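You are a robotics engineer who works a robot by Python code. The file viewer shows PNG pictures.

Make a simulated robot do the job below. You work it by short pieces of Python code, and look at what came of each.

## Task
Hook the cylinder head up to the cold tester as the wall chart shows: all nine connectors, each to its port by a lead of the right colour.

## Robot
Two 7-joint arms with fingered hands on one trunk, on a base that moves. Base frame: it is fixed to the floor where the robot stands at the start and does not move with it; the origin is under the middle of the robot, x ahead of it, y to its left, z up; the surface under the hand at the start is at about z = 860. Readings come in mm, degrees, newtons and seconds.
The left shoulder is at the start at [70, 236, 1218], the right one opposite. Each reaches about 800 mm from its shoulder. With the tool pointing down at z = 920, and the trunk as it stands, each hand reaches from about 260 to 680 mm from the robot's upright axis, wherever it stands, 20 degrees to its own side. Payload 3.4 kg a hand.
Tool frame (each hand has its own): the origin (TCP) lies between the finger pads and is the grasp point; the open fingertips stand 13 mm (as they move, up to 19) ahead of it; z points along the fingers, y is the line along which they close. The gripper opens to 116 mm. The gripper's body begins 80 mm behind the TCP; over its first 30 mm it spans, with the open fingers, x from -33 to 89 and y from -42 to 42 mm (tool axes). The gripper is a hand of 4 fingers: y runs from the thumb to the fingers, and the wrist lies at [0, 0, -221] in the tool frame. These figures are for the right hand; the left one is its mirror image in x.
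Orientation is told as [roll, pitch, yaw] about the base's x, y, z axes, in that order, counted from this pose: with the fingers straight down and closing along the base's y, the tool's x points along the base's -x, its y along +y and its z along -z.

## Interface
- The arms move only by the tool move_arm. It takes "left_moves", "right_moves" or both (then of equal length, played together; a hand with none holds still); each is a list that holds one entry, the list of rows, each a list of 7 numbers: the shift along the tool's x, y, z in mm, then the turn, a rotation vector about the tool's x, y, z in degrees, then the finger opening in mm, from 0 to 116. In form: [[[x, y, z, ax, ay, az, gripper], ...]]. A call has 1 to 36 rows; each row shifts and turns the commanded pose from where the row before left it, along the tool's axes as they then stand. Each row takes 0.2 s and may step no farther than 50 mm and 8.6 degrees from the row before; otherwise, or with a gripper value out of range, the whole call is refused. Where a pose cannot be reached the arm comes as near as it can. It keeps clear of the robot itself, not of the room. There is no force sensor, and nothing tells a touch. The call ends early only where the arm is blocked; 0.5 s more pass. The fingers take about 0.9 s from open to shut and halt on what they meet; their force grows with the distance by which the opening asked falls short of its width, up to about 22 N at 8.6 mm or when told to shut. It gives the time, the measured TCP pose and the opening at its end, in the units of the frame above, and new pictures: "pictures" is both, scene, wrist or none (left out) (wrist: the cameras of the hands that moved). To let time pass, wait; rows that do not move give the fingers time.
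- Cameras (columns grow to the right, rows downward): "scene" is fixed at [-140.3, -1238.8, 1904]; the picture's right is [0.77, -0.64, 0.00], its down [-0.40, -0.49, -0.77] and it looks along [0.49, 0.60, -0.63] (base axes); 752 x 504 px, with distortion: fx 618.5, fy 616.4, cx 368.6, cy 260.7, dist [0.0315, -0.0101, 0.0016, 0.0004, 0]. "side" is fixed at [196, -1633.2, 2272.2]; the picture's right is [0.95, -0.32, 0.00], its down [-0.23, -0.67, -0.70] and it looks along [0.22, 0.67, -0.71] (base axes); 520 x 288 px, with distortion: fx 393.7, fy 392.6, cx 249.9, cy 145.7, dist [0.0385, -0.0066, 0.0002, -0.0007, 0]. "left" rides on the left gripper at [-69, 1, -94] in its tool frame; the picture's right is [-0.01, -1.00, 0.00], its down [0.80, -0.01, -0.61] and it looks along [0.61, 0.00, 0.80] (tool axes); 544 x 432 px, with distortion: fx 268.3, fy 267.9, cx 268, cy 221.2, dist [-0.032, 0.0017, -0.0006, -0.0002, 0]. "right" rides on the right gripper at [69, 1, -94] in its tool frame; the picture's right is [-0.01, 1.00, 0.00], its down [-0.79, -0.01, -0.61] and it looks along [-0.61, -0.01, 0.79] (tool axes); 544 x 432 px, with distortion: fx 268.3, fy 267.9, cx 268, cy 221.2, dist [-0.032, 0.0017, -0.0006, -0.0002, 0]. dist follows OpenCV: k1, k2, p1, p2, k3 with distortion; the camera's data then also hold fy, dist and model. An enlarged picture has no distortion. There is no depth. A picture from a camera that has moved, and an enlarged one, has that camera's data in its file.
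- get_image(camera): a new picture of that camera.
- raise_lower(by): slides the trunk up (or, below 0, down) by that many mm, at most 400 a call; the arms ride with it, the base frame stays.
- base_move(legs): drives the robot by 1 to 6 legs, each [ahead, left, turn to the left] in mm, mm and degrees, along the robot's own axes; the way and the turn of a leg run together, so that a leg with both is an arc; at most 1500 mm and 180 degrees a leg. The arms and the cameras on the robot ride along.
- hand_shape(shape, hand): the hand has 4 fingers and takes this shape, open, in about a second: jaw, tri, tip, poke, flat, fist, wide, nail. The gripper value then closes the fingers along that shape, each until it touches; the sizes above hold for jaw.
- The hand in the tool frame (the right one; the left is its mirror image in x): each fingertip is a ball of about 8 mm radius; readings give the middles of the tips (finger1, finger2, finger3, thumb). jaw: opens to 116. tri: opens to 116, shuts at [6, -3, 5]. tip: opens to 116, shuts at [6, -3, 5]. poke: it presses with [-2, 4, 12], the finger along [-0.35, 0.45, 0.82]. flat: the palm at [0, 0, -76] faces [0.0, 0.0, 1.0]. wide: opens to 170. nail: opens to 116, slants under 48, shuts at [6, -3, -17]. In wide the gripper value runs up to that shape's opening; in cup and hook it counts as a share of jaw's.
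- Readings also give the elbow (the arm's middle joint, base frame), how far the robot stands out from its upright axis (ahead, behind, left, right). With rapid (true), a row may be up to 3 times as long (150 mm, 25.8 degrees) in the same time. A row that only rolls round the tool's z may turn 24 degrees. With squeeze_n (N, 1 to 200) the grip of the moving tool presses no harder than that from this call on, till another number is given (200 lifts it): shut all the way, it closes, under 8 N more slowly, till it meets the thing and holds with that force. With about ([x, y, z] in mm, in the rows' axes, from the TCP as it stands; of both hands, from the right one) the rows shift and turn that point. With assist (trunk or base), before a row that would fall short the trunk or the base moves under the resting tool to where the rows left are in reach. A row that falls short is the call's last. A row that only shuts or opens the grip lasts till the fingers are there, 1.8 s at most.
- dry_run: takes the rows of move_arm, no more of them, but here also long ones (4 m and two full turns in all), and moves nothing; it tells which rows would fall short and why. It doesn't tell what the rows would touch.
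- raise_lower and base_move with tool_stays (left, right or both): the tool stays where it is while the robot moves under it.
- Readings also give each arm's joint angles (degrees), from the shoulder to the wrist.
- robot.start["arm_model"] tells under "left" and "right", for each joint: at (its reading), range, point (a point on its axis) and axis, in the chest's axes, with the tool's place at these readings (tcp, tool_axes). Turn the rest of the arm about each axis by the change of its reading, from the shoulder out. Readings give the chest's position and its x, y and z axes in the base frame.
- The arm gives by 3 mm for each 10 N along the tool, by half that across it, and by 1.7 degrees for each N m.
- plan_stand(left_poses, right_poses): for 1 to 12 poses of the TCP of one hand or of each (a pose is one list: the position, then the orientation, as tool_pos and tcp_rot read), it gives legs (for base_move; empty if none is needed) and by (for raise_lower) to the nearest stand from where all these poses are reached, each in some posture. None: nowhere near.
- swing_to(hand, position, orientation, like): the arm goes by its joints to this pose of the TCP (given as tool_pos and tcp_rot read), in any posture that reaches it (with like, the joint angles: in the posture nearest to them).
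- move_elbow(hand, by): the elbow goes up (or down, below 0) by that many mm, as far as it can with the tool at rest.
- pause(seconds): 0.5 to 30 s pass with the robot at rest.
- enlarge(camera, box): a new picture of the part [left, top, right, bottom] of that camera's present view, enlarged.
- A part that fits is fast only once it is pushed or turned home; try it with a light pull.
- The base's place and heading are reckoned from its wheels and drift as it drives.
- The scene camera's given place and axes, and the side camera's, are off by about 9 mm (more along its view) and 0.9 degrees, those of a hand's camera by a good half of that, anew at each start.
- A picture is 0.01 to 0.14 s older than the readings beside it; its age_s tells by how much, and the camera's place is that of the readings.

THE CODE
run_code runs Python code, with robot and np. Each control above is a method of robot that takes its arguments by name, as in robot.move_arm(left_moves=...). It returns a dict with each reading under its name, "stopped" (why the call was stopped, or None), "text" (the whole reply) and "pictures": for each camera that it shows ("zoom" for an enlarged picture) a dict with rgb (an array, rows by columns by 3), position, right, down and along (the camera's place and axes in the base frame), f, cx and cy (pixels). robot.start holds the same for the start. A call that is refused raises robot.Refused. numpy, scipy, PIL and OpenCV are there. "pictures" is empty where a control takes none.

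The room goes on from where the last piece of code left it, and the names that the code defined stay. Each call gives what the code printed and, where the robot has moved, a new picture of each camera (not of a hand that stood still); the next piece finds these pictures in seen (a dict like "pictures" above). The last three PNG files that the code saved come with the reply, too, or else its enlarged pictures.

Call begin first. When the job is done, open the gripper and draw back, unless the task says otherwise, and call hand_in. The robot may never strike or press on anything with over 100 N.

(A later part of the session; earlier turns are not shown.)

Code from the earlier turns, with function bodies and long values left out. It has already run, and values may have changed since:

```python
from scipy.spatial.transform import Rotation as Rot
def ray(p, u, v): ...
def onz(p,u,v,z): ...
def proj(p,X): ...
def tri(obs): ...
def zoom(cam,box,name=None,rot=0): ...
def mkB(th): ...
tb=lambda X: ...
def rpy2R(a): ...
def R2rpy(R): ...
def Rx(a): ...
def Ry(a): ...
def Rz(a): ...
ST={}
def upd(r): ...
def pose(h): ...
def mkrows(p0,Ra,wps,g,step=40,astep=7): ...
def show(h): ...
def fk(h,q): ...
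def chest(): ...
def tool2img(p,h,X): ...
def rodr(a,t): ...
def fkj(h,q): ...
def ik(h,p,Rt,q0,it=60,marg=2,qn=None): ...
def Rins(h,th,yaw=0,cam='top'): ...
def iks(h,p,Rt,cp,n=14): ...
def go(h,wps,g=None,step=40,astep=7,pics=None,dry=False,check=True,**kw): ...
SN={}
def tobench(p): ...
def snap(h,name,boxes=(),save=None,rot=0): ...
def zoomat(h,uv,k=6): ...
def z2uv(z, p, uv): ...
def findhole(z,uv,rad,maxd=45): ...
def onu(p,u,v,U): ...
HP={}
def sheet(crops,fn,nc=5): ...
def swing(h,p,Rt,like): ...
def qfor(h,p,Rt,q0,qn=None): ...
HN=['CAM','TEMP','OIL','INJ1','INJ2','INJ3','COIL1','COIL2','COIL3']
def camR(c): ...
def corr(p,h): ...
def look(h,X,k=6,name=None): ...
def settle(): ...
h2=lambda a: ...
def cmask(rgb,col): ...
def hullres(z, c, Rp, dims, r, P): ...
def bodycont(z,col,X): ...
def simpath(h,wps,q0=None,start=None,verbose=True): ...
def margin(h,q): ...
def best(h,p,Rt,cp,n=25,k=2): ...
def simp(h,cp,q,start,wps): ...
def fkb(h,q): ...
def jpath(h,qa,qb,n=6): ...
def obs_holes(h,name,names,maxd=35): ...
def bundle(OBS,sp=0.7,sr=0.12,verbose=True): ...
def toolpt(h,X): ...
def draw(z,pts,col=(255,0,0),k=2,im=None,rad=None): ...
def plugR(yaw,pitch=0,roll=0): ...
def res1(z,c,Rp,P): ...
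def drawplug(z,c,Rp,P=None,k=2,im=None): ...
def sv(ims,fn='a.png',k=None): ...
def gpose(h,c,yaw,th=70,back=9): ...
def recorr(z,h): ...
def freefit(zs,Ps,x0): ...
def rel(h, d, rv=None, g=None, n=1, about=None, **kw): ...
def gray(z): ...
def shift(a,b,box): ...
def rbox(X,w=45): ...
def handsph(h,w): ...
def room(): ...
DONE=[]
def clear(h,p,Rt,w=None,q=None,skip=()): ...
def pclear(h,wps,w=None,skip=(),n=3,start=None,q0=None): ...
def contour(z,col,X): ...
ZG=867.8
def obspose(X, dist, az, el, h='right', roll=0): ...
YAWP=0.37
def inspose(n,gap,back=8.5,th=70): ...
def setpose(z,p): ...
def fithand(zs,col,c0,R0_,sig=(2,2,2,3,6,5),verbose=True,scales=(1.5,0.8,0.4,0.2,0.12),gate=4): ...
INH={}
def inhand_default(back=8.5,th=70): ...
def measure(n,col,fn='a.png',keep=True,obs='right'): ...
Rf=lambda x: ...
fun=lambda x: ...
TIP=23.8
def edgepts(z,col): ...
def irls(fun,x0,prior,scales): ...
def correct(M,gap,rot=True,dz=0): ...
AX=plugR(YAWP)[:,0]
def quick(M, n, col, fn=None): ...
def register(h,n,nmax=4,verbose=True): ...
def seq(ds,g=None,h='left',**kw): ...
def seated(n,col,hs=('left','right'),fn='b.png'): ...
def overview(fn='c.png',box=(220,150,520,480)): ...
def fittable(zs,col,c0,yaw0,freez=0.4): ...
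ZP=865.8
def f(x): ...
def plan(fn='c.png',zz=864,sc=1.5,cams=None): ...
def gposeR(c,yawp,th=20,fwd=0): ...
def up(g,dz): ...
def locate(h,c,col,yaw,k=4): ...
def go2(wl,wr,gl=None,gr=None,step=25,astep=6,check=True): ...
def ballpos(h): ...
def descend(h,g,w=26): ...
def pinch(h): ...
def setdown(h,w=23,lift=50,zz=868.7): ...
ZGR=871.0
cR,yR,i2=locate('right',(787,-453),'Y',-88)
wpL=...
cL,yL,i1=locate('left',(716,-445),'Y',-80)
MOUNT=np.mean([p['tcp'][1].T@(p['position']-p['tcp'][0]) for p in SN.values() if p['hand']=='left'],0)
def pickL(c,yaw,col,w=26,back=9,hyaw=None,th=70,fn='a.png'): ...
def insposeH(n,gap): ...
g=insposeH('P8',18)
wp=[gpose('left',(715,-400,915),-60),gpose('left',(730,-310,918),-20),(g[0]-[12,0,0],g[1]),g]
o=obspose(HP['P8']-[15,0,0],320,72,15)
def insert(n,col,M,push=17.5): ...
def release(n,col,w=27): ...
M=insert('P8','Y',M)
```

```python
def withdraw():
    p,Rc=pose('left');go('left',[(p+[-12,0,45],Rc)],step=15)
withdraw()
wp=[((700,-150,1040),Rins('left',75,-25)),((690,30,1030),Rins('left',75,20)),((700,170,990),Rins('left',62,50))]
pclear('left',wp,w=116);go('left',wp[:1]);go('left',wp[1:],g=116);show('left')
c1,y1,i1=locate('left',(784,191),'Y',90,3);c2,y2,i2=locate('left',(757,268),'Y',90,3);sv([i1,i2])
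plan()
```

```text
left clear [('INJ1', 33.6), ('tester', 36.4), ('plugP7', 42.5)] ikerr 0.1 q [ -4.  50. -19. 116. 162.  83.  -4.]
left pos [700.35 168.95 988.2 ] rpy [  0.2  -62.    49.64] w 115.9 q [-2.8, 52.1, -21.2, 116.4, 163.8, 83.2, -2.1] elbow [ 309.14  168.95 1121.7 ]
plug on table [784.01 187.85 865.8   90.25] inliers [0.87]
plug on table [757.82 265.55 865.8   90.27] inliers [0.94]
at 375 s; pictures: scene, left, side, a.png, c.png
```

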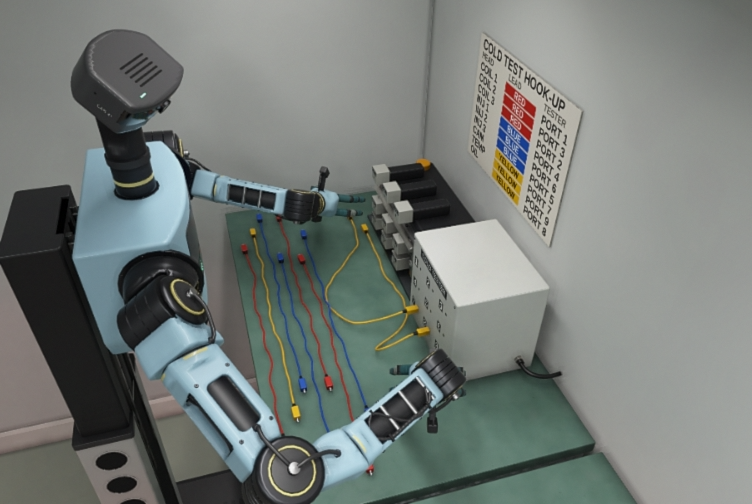

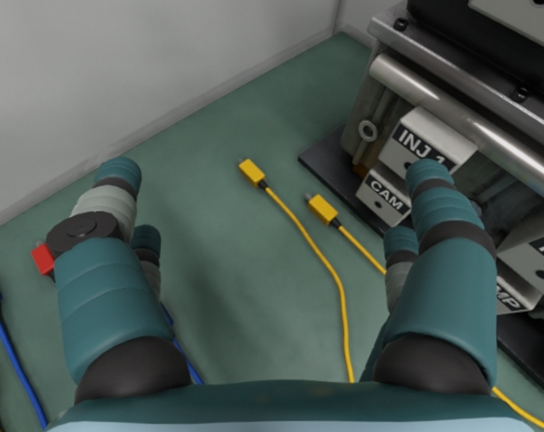

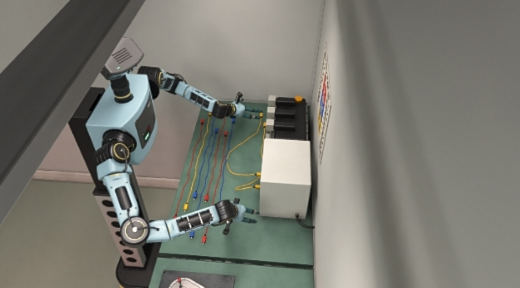

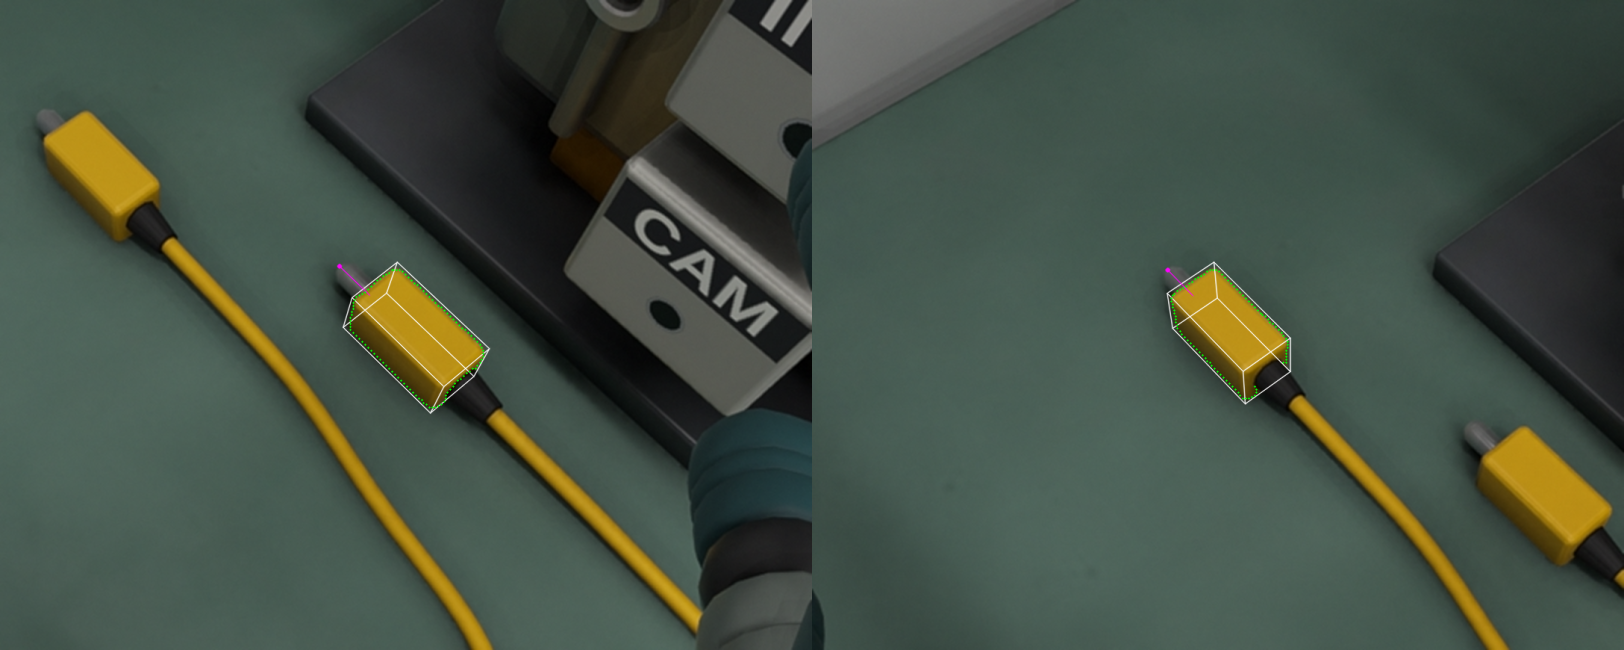

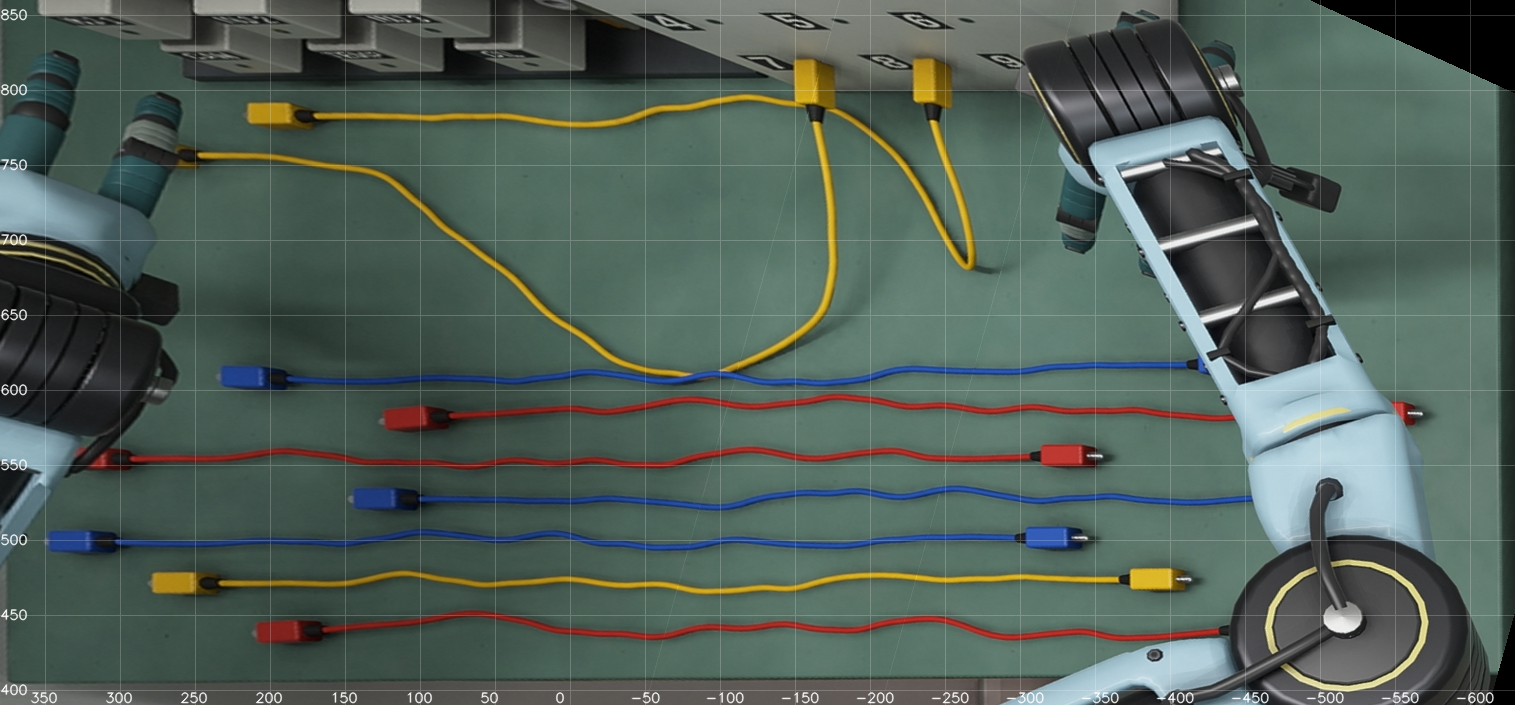

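```python
z=look('left',np.array([784,191,ZP]),3);k=435/650
for nm,uv in dict(TL=(628,162),BL=(565,271),BR=(731,415),hole=(665,315)).items(): print(nm,onu(z,uv[0]*k,uv[1]*k,797)-HP['CAM'])
b=onz(z,306*k,117*k,859);print('plate corner',b,onu(z,310*k,97*k,b[0]),onz(z,688*k,468*k,859))
S=handsph('left',116)
ti=[i for i in range(40) if abs(S[i,0]-19)<1e-6 and S[i,2]>3.9];print(S[ti])
res=[]
for yaw in range(20,95,10):
  for th in range(20,75,10):
    for roll in(-15,-10,-5,0,5,10):
        Rt=Rz(yaw)@Rx(roll)@Rins('left',th,0)
        tipl=np.array([19,-65.3,4]);p=np.array([799.5,187,868.5])-Rt@tipl
        cl=clear('left',p,Rt,116,skip=['plate','table'])
        cl2=clear('left',p+[0,0,20],Rt,116,skip=['plate','table'])
        C=S[:,:3]@Rt.T+p
        near=(Rt@np.array([19,65.3,4])+p)[2]
        dpl=(np.linalg.norm(np.maximum(0,np.maximum(np.array([777,174,859])-C,C-np.array([791,202,873]))),axis=1)-S[:,3]).min()
        if near>874: res.append((min(min(cl.values()),min(cl2.values())),dpl,yaw,th,roll,near))
res.sort(reverse=True)
for r_ in res[:14]: print(np.round(r_,1))
```

```text
TL [ 0.21 19.37 25.67]
BL [ 0.21 18.94 -9.11]
BR [  0.21 -20.57  -8.14]
hole [ 0.21 -0.62  1.2 ]
plate corner [810.39 250.36 859.  ] [810.39 250.2  866.93] [810.66 128.62 859.  ]
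[[ 19.  -65.3   4.    7.8]
 [ 19.   65.3   4.    7.8]]
[  6.4  -8.3  20.   70.    5.  879.9]
[  5.7  -8.3  30.   70.    5.  879.9]
[  4.8  -7.7  30.   60.    5.  879.9]
[  4.6  -7.3  40.   60.    5.  879.9]
[  4.6  -7.9  40.   70.    5.  879.9]
[  3.9  -7.9  20.   60.    5.  879.9]
[  3.4  -7.4  30.   60.   10.  891.2]
[  3.3  -6.6  50.   60.    5.  879.9]
[  3.1  -5.6  50.   50.    5.  879.9]
[  2.9  -8.3  20.   70.   10.  891.2]
[  2.9  -7.6  20.   60.   10.  891.2]
[  2.8  -1.8  60.   20.    5.  879.9]
[  2.5  -8.2  30.   70.   10.  891.2]
[  2.5  -7.1  50.   70.    5.  879.9]
at 375 s; pictures: 880_zoom.png
```

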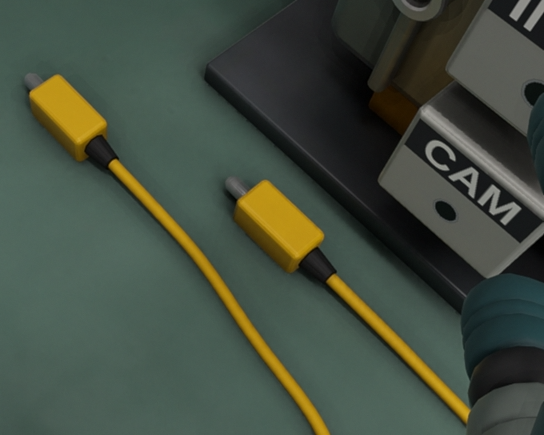

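```python
def room():
    bx={'tester':([799,-403,800],[1010,-165,1102]),'body':([832,-125,800],[1010,245,1065]),'rail':([812,-100,985],[840,220,1015]),'plate':([809,-132,800],[1010,251,868]),
        'wallL':([-2000,372,0],[2000,900,3000]),'wallB':([1015,-3000,0],[1500,900,3000]),'table':([410,-3000,800],[1020,372,859])}
    for n in HN: bx[n]=(HP[n]+[0,-20.5,-10.5],HP[n]+[45 if n[:2]!='CO' else 150,20.5,26])
    for n in DONE: bx['plug'+n]=(HP[n]+[-45,-8,-8],HP[n]+[0,8,8])
    return bx
res=[];c_,Rc_=chest()
for yaw in range(40,95,10):
  for th in range(15,55,5):
    for roll in(3,6):
      for tv in(187,193):
        Rt=Rz(yaw)@Rx(roll)@Rins('left',th,0)
        p=np.array([801,tv,869.5])-Rt@np.array([19,-65.3,4])
        cl=min(min(clear('left',p+[0,0,dz],Rt,116,skip=['table']).values()) for dz in(0,10,20))
        C=S[:,:3]@Rt.T+p
        dpl=(np.linalg.norm(np.maximum(0,np.maximum(np.array([779,176,859])-C,C-np.array([789,200,871]))),axis=1)-2-S[:,3]).min()
        if cl>-0.5 and dpl>-1.5:
            q,e,P=ik('left',Rc_.T@(p-c_),Rc_.T@Rt,[22,10,-10,70,150,80,15])
            cl2=min(clear('left',p,Rt,116,skip=['table','plate']).values())
            res.append((cl2,cl,dpl,yaw,th,roll,tv,e,*q))
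res.sort(reverse=True)
for r_ in res[:25]: print(np.round(r_,1))
```

```text
[  7.5   0.3  -1.5  60.   40.    3.  193.    0.   16.1  14.6  10.   77.6 159.2  71.2 -40.3]
[  6.6   0.3  -0.9  60.   35.    3.  193.    0.   19.5  13.3  13.8  75.2 161.2  73.6 -45.6]
[  6.4   0.3  -1.5  60.   40.    3.  187.    0.   15.5  17.1   6.2  78.2 161.5  72.6 -37.1]
[  6.1   0.3  -1.1  60.   40.    6.  193.    0.   17.4  18.7   4.   76.  161.4  74.6 -37.3]
[  5.9   0.3  -0.4  60.   30.    3.  193.    0.   28.    2.   31.6  71.9 149.9  72.  -60.1]
[  5.8   0.3   0.8  70.   20.    3.  193.    0.1  38.    1.3  40.   62.9 143.7  79.  -55.6]
[  5.4   0.3  -1.4  70.   45.    3.  193.    0.   17.6  24.3  -8.4  75.4 161.7  79.5 -16. ]
[  5.3   0.3  -0.6  60.   35.    6.  193.    0.   20.9  15.   10.5  73.4 160.9  76.1 -44.4]
[  5.3   0.3   0.1  60.   25.    3.  193.    0.1  32.9   1.7  36.6  67.8 148.7  74.4 -64.2]
[  5.1   0.1  -1.1  60.   40.    6.  187.    0.3  17.1  18.2   3.7  76.7 161.   75.2 -36.9]
[  5.    0.3  -0.   60.   30.    6.  193.    0.   28.2   4.4  27.2  70.  149.9  74.7 -57.5]
[  4.9   0.3  -0.9  60.   35.    3.  187.    0.   19.   13.3  12.8  75.9 161.4  74.3 -44.6]
[  4.8   0.3   0.6  60.   20.    3.  193.    0.   37.7   2.8  40.6  62.6 147.7  76.8 -66.8]
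[  4.5   0.3   0.5  60.   25.    6.  193.    0.1  33.1   4.   32.1  65.7 148.7  76.8 -61.4]
[  4.4   0.3   1.   60.   15.    3.  193.    0.   42.3   5.1  43.7  56.2 146.9  78.9 -68.3]
[  4.4   0.3   1.   60.   15.    3.  187.    0.   41.9   4.   43.6  57.5 146.6  79.3 -68.1]
[  4.3   0.3   0.4  70.   25.    3.  193.    0.   33.2   1.2  34.4  67.  145.   77.6 -51.8]
[  4.2   0.3   1.   60.   20.    6.  193.    0.3  37.9   4.8  36.2  60.3 147.7  78.8 -64. ]
[  4.1   0.3  -0.9  70.   40.    3.  193.    0.1  18.8  17.7   2.2  74.5 158.9  78.9 -25.8]
[  4.    0.3  -1.   70.   45.    6.  193.    0.   19.7  23.9  -9.5  73.4 160.9  81.6 -17.9]
[  3.9   0.3  -0.4  60.   30.    3.  187.    0.   27.7   1.1  31.5  72.8 149.2  72.3 -59.9]
[  3.8   0.3   0.6  60.   20.    3.  187.    0.3  37.3   1.8  40.4  63.8 147.3  77.1 -66.6]
[  3.5   0.3   0.1  60.   25.    3.  187.    0.1  32.6   0.8  36.5  68.7 148.2  74.7 -63.9]
[  3.5   0.3   0.   70.   30.    3.  193.    0.   28.1   3.   27.1  70.3 147.1  76.7 -46.3]
[  3.4   0.3  -0.4  70.   35.    3.  193.    0.   21.2  15.8   7.1  72.8 160.6  80.  -31.3]
at 375 s; pictures: none, as the robot has not moved
```

```python
g=gpose('left',(c2[0],c2[1]-2,ZG),76,back=0)
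wp=[up(gpose('left',(c2[0]-15,c2[1]-2,ZG),76,back=0),45),up(g,20),g]
pclear('left',wp,w=27,skip=['table'],n=4)
go('left',[((700,190,975),Rins('left',66,55))],g=27)
go('left',wp[:2],g=27);descend('left',g,27)
z1=look('left',c2,3.5)
pinch('left')
wp=[up(g,12),gpose('left',(720,272,ZG+15),76,back=0),gpose('left',(672,277,ZG+10),76,back=0)]
pclear('left',wp,w=10,skip=['table']);go('left',wp,step=15)
setdown('left',26,50)
c2,y2,i2=locate('left',(672,279),'Y',80);sv([z1['rgb'],i2])
```

```text
left clear [('plate', 11.5), ('CAM', 17.5), ('INJ1', 18.5), ('body', 26.7)] ikerr 0.3 q [ 28.  27. -31.  52. 144.  75.  16.]
left ball [757.4  264.69 867.58] pos err [-0.35  1.12 -0.22]
left tips [[-18.7, 5.6, 4.7], [19.3, 11.8, 3.8], [18.9, -11.6, 3.7], [-19.2, -3.9, 2.7]]
left clear [('CAM', 17.5), ('INJ1', 18.6), ('plate', 22.6)] ikerr 0.2 q [  4.  34. -18.  80. 143.  80.  12.]
plug on table [671.9  277.91 865.8   94.32] inliers [0.97]
at 387 s; pictures: scene, left, side, a.png
```

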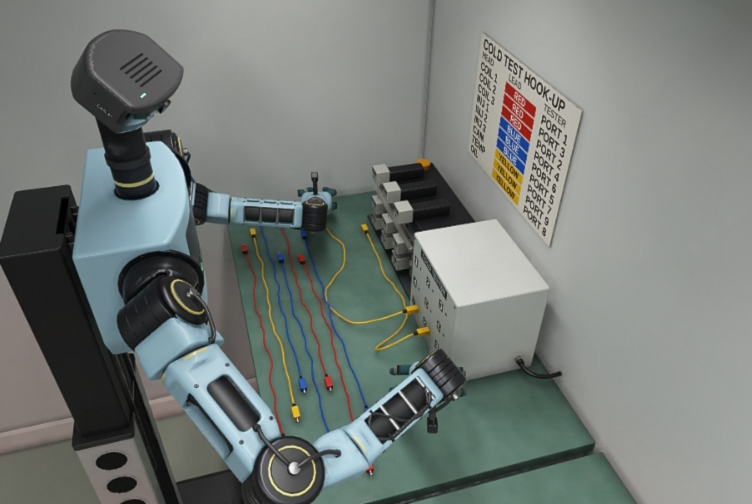

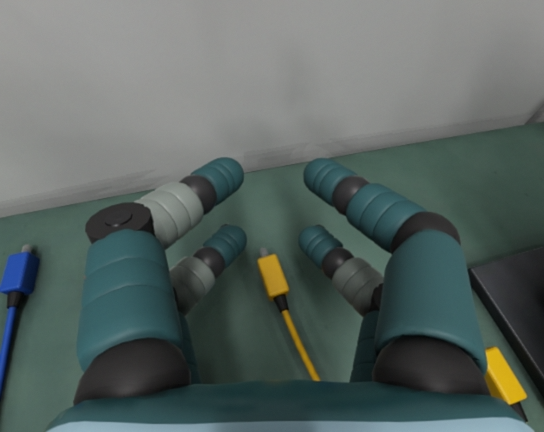

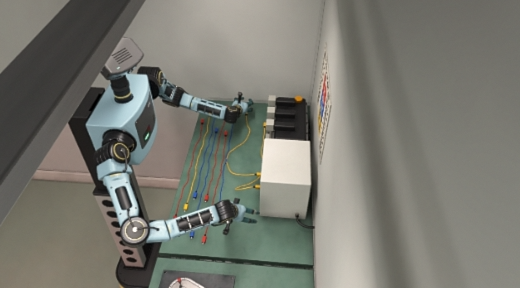

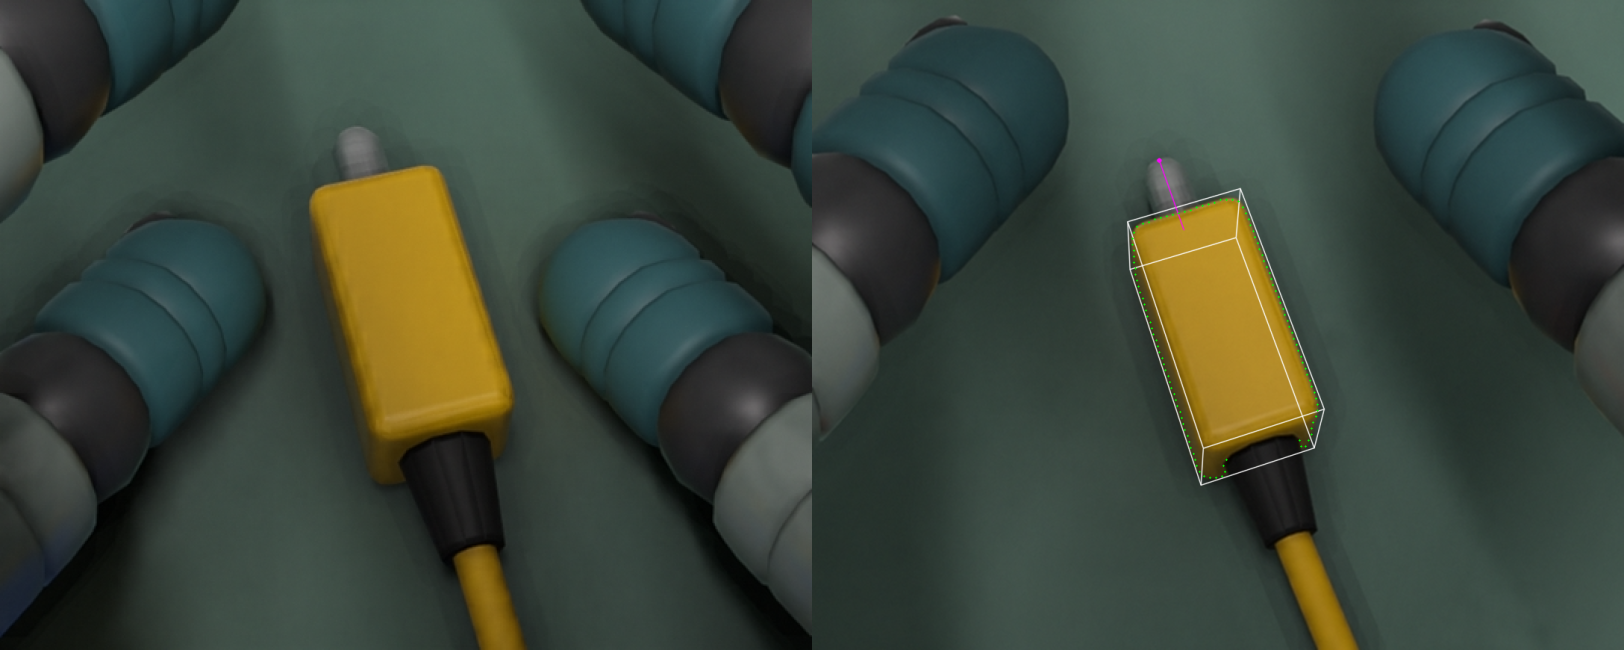

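```python
def hookpose(t,yaw=60,th=30,roll=6):
    Rt=Rz(yaw)@Rx(roll)@Rins('left',th,0);return np.array(t,float)-Rt@np.array([19,-65.8,4.7]),Rt
go('left',[gpose('left',(690,215,960),65)],g=116)
wp=[hookpose((770,200,925),th=45),hookpose((785,194,890)),hookpose((800,192,888))]
pclear('left',wp+[hookpose((800.5,191,870))],w=116,skip=['table'],n=4)
go('left',wp,dry=True)
go('left',wp,step=20,astep=5);show('left');ft=toolpt('left',ST['left_fingertips']);print(ft)
z=look('left',np.array([788,190,870.]),3);im=draw(z,ft,rad=7.5);sv([im])
```

```text
left clear [('plate', 1.6), ('CAM', 4.8), ('body', 6.1), ('INJ1', 17.4)] ikerr 0.2 q [ 24.  13.  14.  71. 162.  79. -49.]
every row is in reach
left pos [753.08 235.84 907.2 ] rpy [  6.9  -29.8   56.54] w 115.9 q [25.1, 11.4, 18.1, 73.6, 159.3, 80.7, -52.7] elbow [ 429.4    22.69 1068.4 ]
[[706.43 285.11 919.77]
 [689.14 257.15 899.88]
 [801.58 191.65 885.63]
 [819.85 219.38 905.12]]
at 391 s; pictures: scene, left, side, a.png
```

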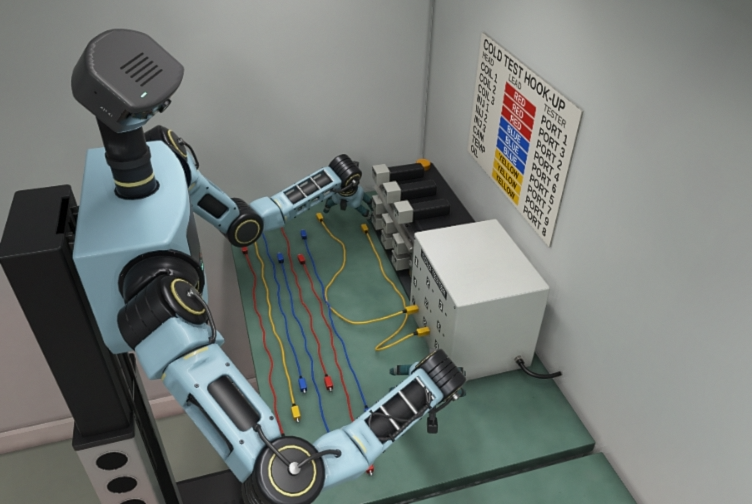

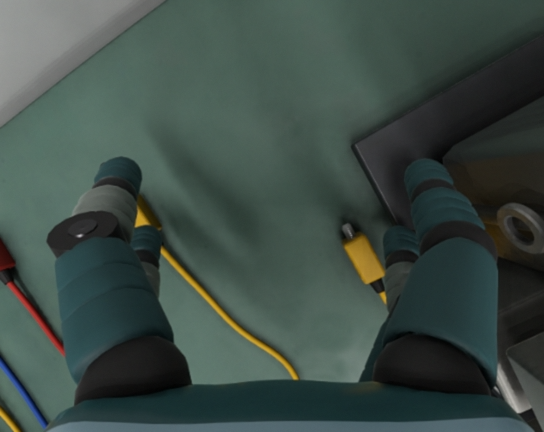

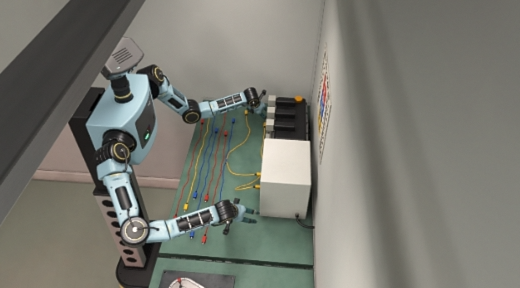

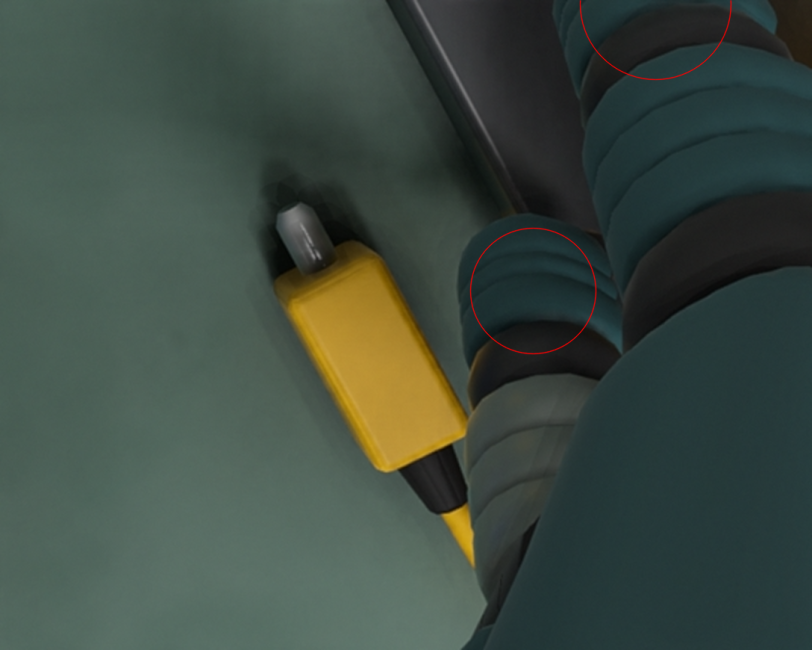

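```python
rel('left',[-1.2,0,-14.5],n=4);print(toolpt('left',ST['left_fingertips'])[2])
z0=look('left',np.array([788,190,870.]),3)
rel('left',[-12,-1,0],n=4);rel('left',[-14,-6,0],n=4);ft=toolpt('left',ST['left_fingertips']);print(ft[2])
c1,y1,i1=locate('left',(761,186),'Y',90,3);sv([z0['rgb'],i1])
```

```text
[799.9  191.43 873.34]
[773.31 185.98 872.87]
plug on table [758.33 183.95 865.8  100.86] inliers [0.65]
at 395 s; pictures: scene, left, side, a.png
```

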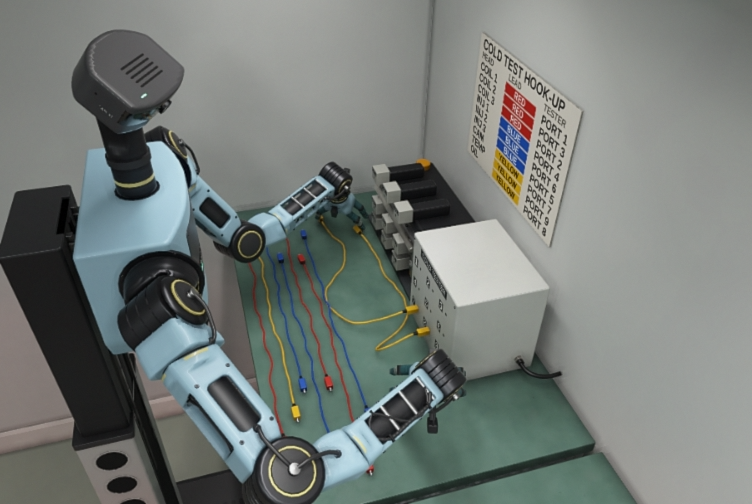

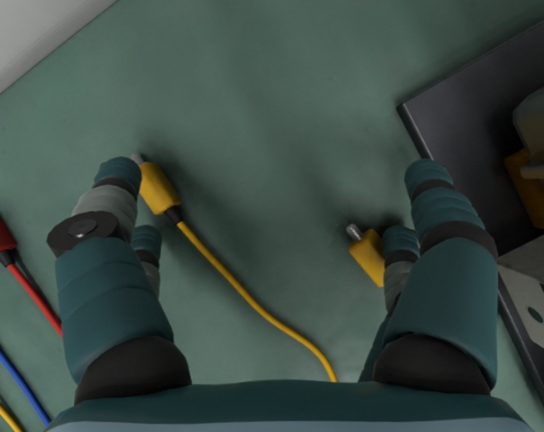

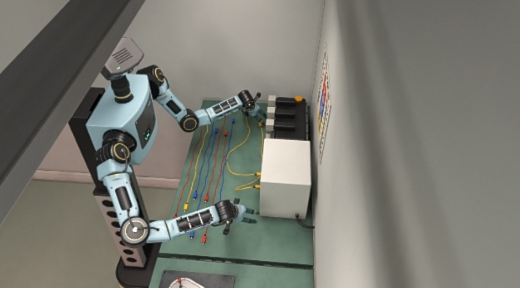

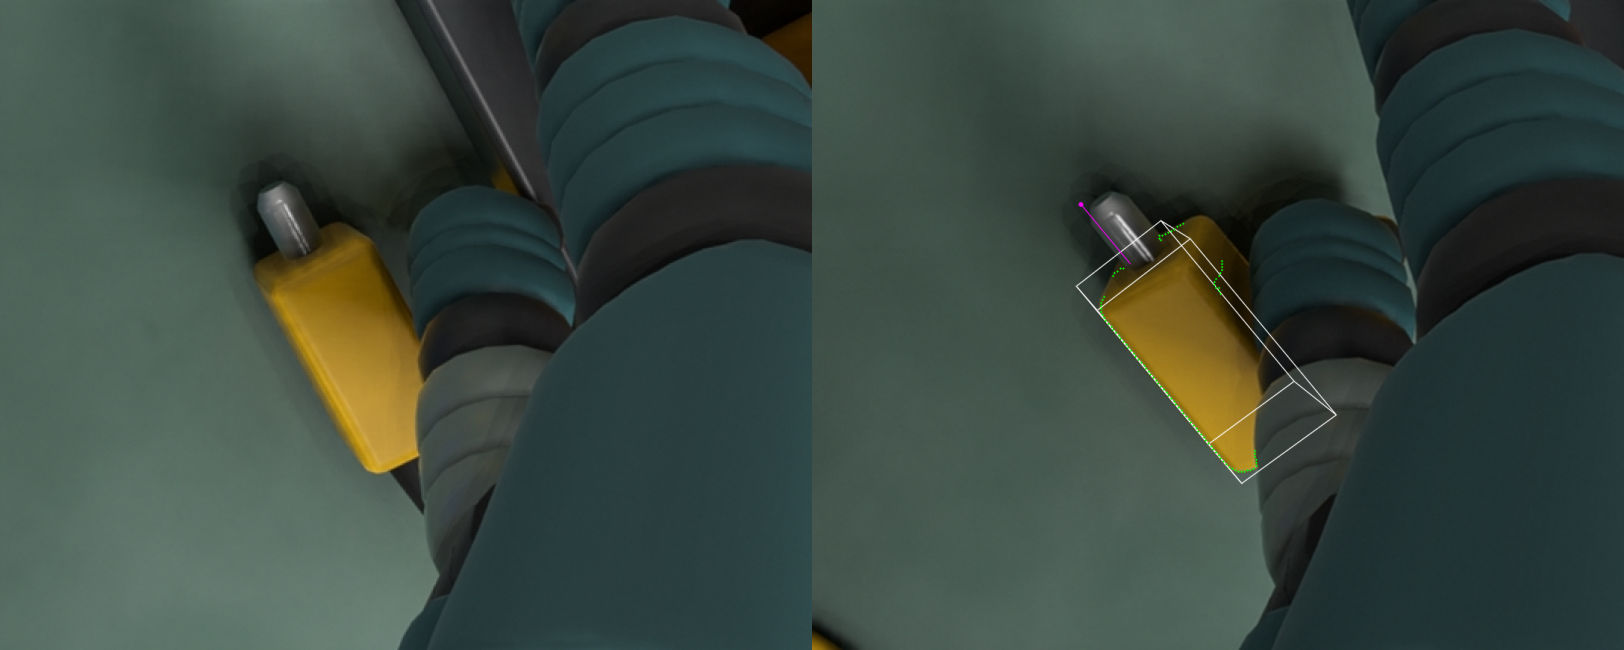

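```python
rel('left',[4,0,0],n=2);rel('left',[1,-12,-2.8],n=3);print(toolpt('left',ST['left_fingertips'])[2])
rel('left',[-34,-2,0],n=9);print(toolpt('left',ST['left_fingertips'])[2])
rel('left',[5,0,3],n=2);rel('left',[0,0,35],n=3)
c1,y1,i1=locate('left',(731,182),'Y',90,3);sv([i1])
```

```text
[778.77 175.29 869.93]
[747.15 170.37 869.46]
plug on table [734.11 182.4  865.8  100.02] inliers [0.77]
at 403 s; pictures: scene, left, side, a.png
```

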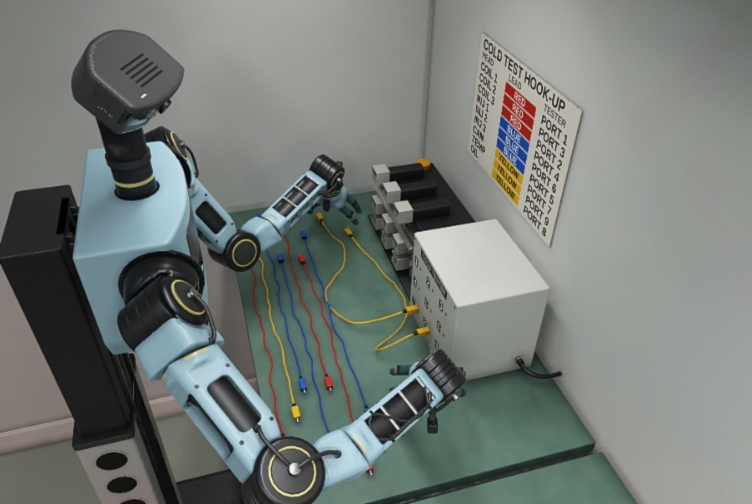

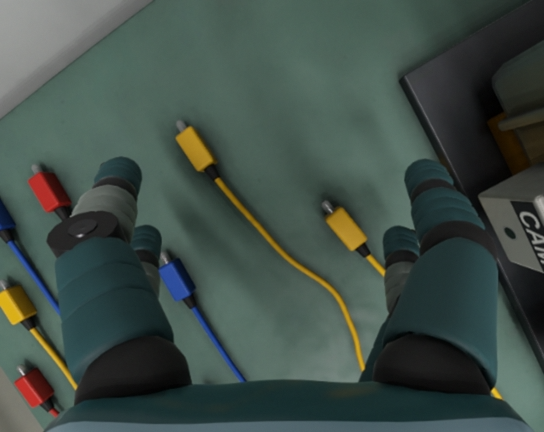

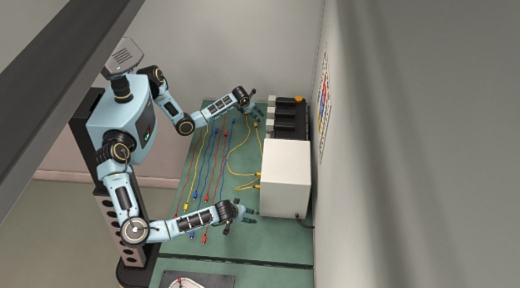

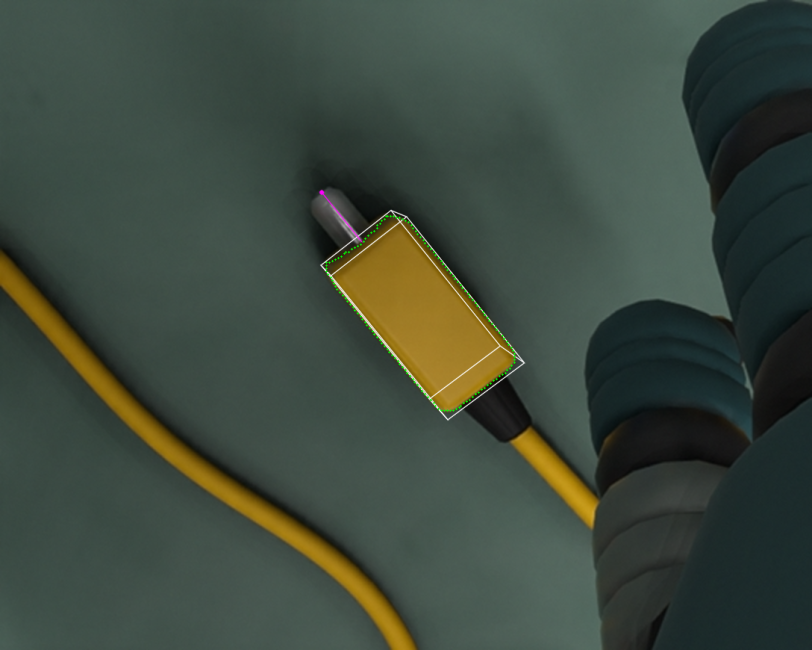

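```python
g=gpose('left',(c1[0],c1[1]-1,ZG),82,back=0)
wp=[gpose('left',(715,190,925),70,55),up(gpose('left',(c1[0]-5,c1[1]-1,ZG),82,back=0),35)]
pclear('left',wp+[g],w=28,skip=['table'],n=4)
go('left',[hookpose((745,175,915),th=35)]);go('left',wp,g=28,step=20)
descend('left',g,28);pinch('left')
wp=[up(g,10),gpose('left',(732,170,ZG+10),62,back=0)]
pclear('left',wp,w=10,skip=['table']);go('left',wp,step=15,astep=5)
setdown('left',28,14)
c1,y1,i1=locate('left',(732,171),'Y',75);sv([i1])
```

```text
left clear [('CAM', 11.5), ('INJ1', 16.6), ('plate', 28.0), ('INJ3', 34.3)] ikerr 0.0 q [21. -7. 15. 58. 95. 70.  6.]
left ball [733.2  182.35 866.59] pos err [-0.84  1.01 -1.22]
left tips [[-18.7, 4.8, 2.7], [19.4, 12.0, 4.0], [18.7, -11.8, 4.2], [-19.0, -4.6, 2.6]]
left clear [('CAM', 16.6), ('INJ1', 27.5), ('INJ2', 34.2)] ikerr 0.2 q [  4.  -5.  10.  82. 105.  53.  -9.]
plug on table [732.48 170.44 865.8   73.68] inliers [0.84]
at 416 s; pictures: scene, left, side, a.png
```

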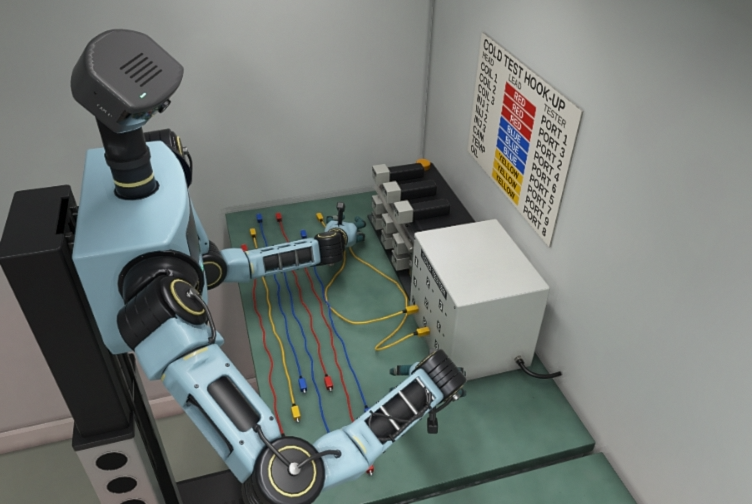

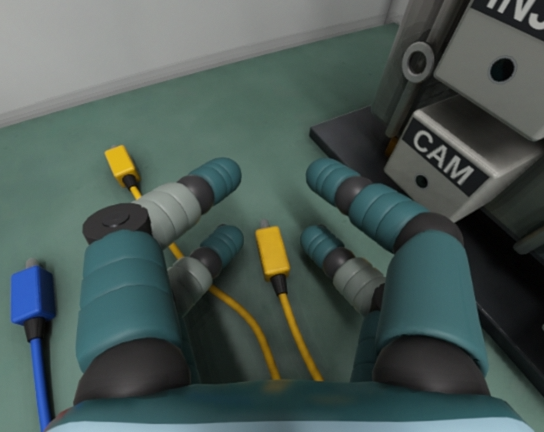

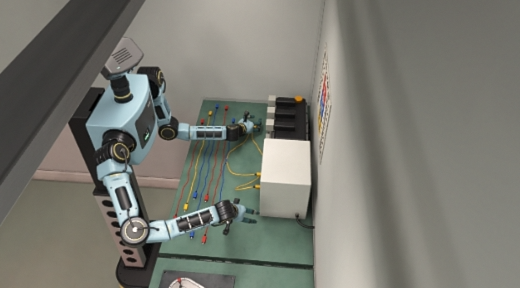

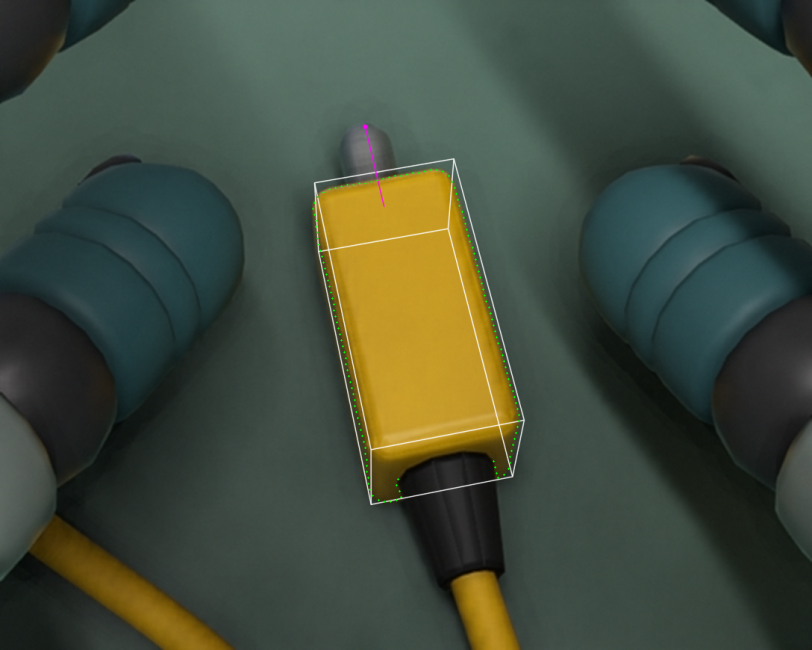

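```python
pickL(c1,y1,'Y')
g=insposeH('OIL',18)
wp=[gpose('left',(700,120,915),50),gpose('left',(650,20,925),15),gpose('left',(690,-31,920),0),(g[0]-[12,0,0],g[1]),g];pclear('left',wp,w=10)
go('left',wp,step=22,astep=6);show('left')
o=obspose(HP['OIL']-[15,0,0],340,68,16);wp=[((690,-400,1000),o[1]),o];pclear('right',wp);go('right',wp)
M=measure('OIL','Y','b.png')
```

```text
plug on table [731.28 170.28 865.81  74.84] inliers [0.94]
ball [727.83 162.   868.66]
tips [[-19.0, 3.9, 0.8], [18.8, 12.0, 3.2], [19.1, -11.2, 4.8], [-19.0, -6.6, 1.7]]
  plug [729.51 168.86 892.84] rpy [-0.66 -0.44 75.6 ] inl [0.73]
ball in plug [-6.85 -1.05  0.96]
left clear [('INJ3', 27.5), ('OIL', 28.9), ('table', 31.2)] ikerr 0.0 q [-13.  27. -16. 108. 155.  26. -40.]
left pos [752.63 -30.92 930.6 ] rpy [  0.1  -70.2   -2.06] w 9.9 q [-14.2, 27.2, -15.4, 108.6, 153.1, 25.2, -37.7] elbow [ 255.11   78.44 1054.2 ]
right clear [('tester', 19.8), ('plugP8', 31.2), ('plugP7', 49.0)] ikerr 0.0 q [ 46.  25. -64.  97.  56. -61. -98.]
  left [('INJ3', 0.87), ('TEMP', 0.87), ('INJ2', 0.87)] d [-0.55  0.87 -0.64 -0.03 -0.13 -0.03] res px 0.2
  right [('INJ3', 0.89), ('TEMP', 0.93), ('INJ2', 0.87), ('COIL3', 0.91)] d [ 1.2   0.74  1.88 -0.05  0.06 -0.03] res px 0.4
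  plug [755.15 -28.48 911.86] rpy [ 0.64  0.3  -0.6 ] inl [0.71, 0.91]
OIL tip-hole [-18.89   1.99  -0.98] yaw -0.97 nose up -0.3 ball in plug [-5.12 -1.61  0.11]
at 444 s; pictures: scene, right, left, side, a.png, b.png
```

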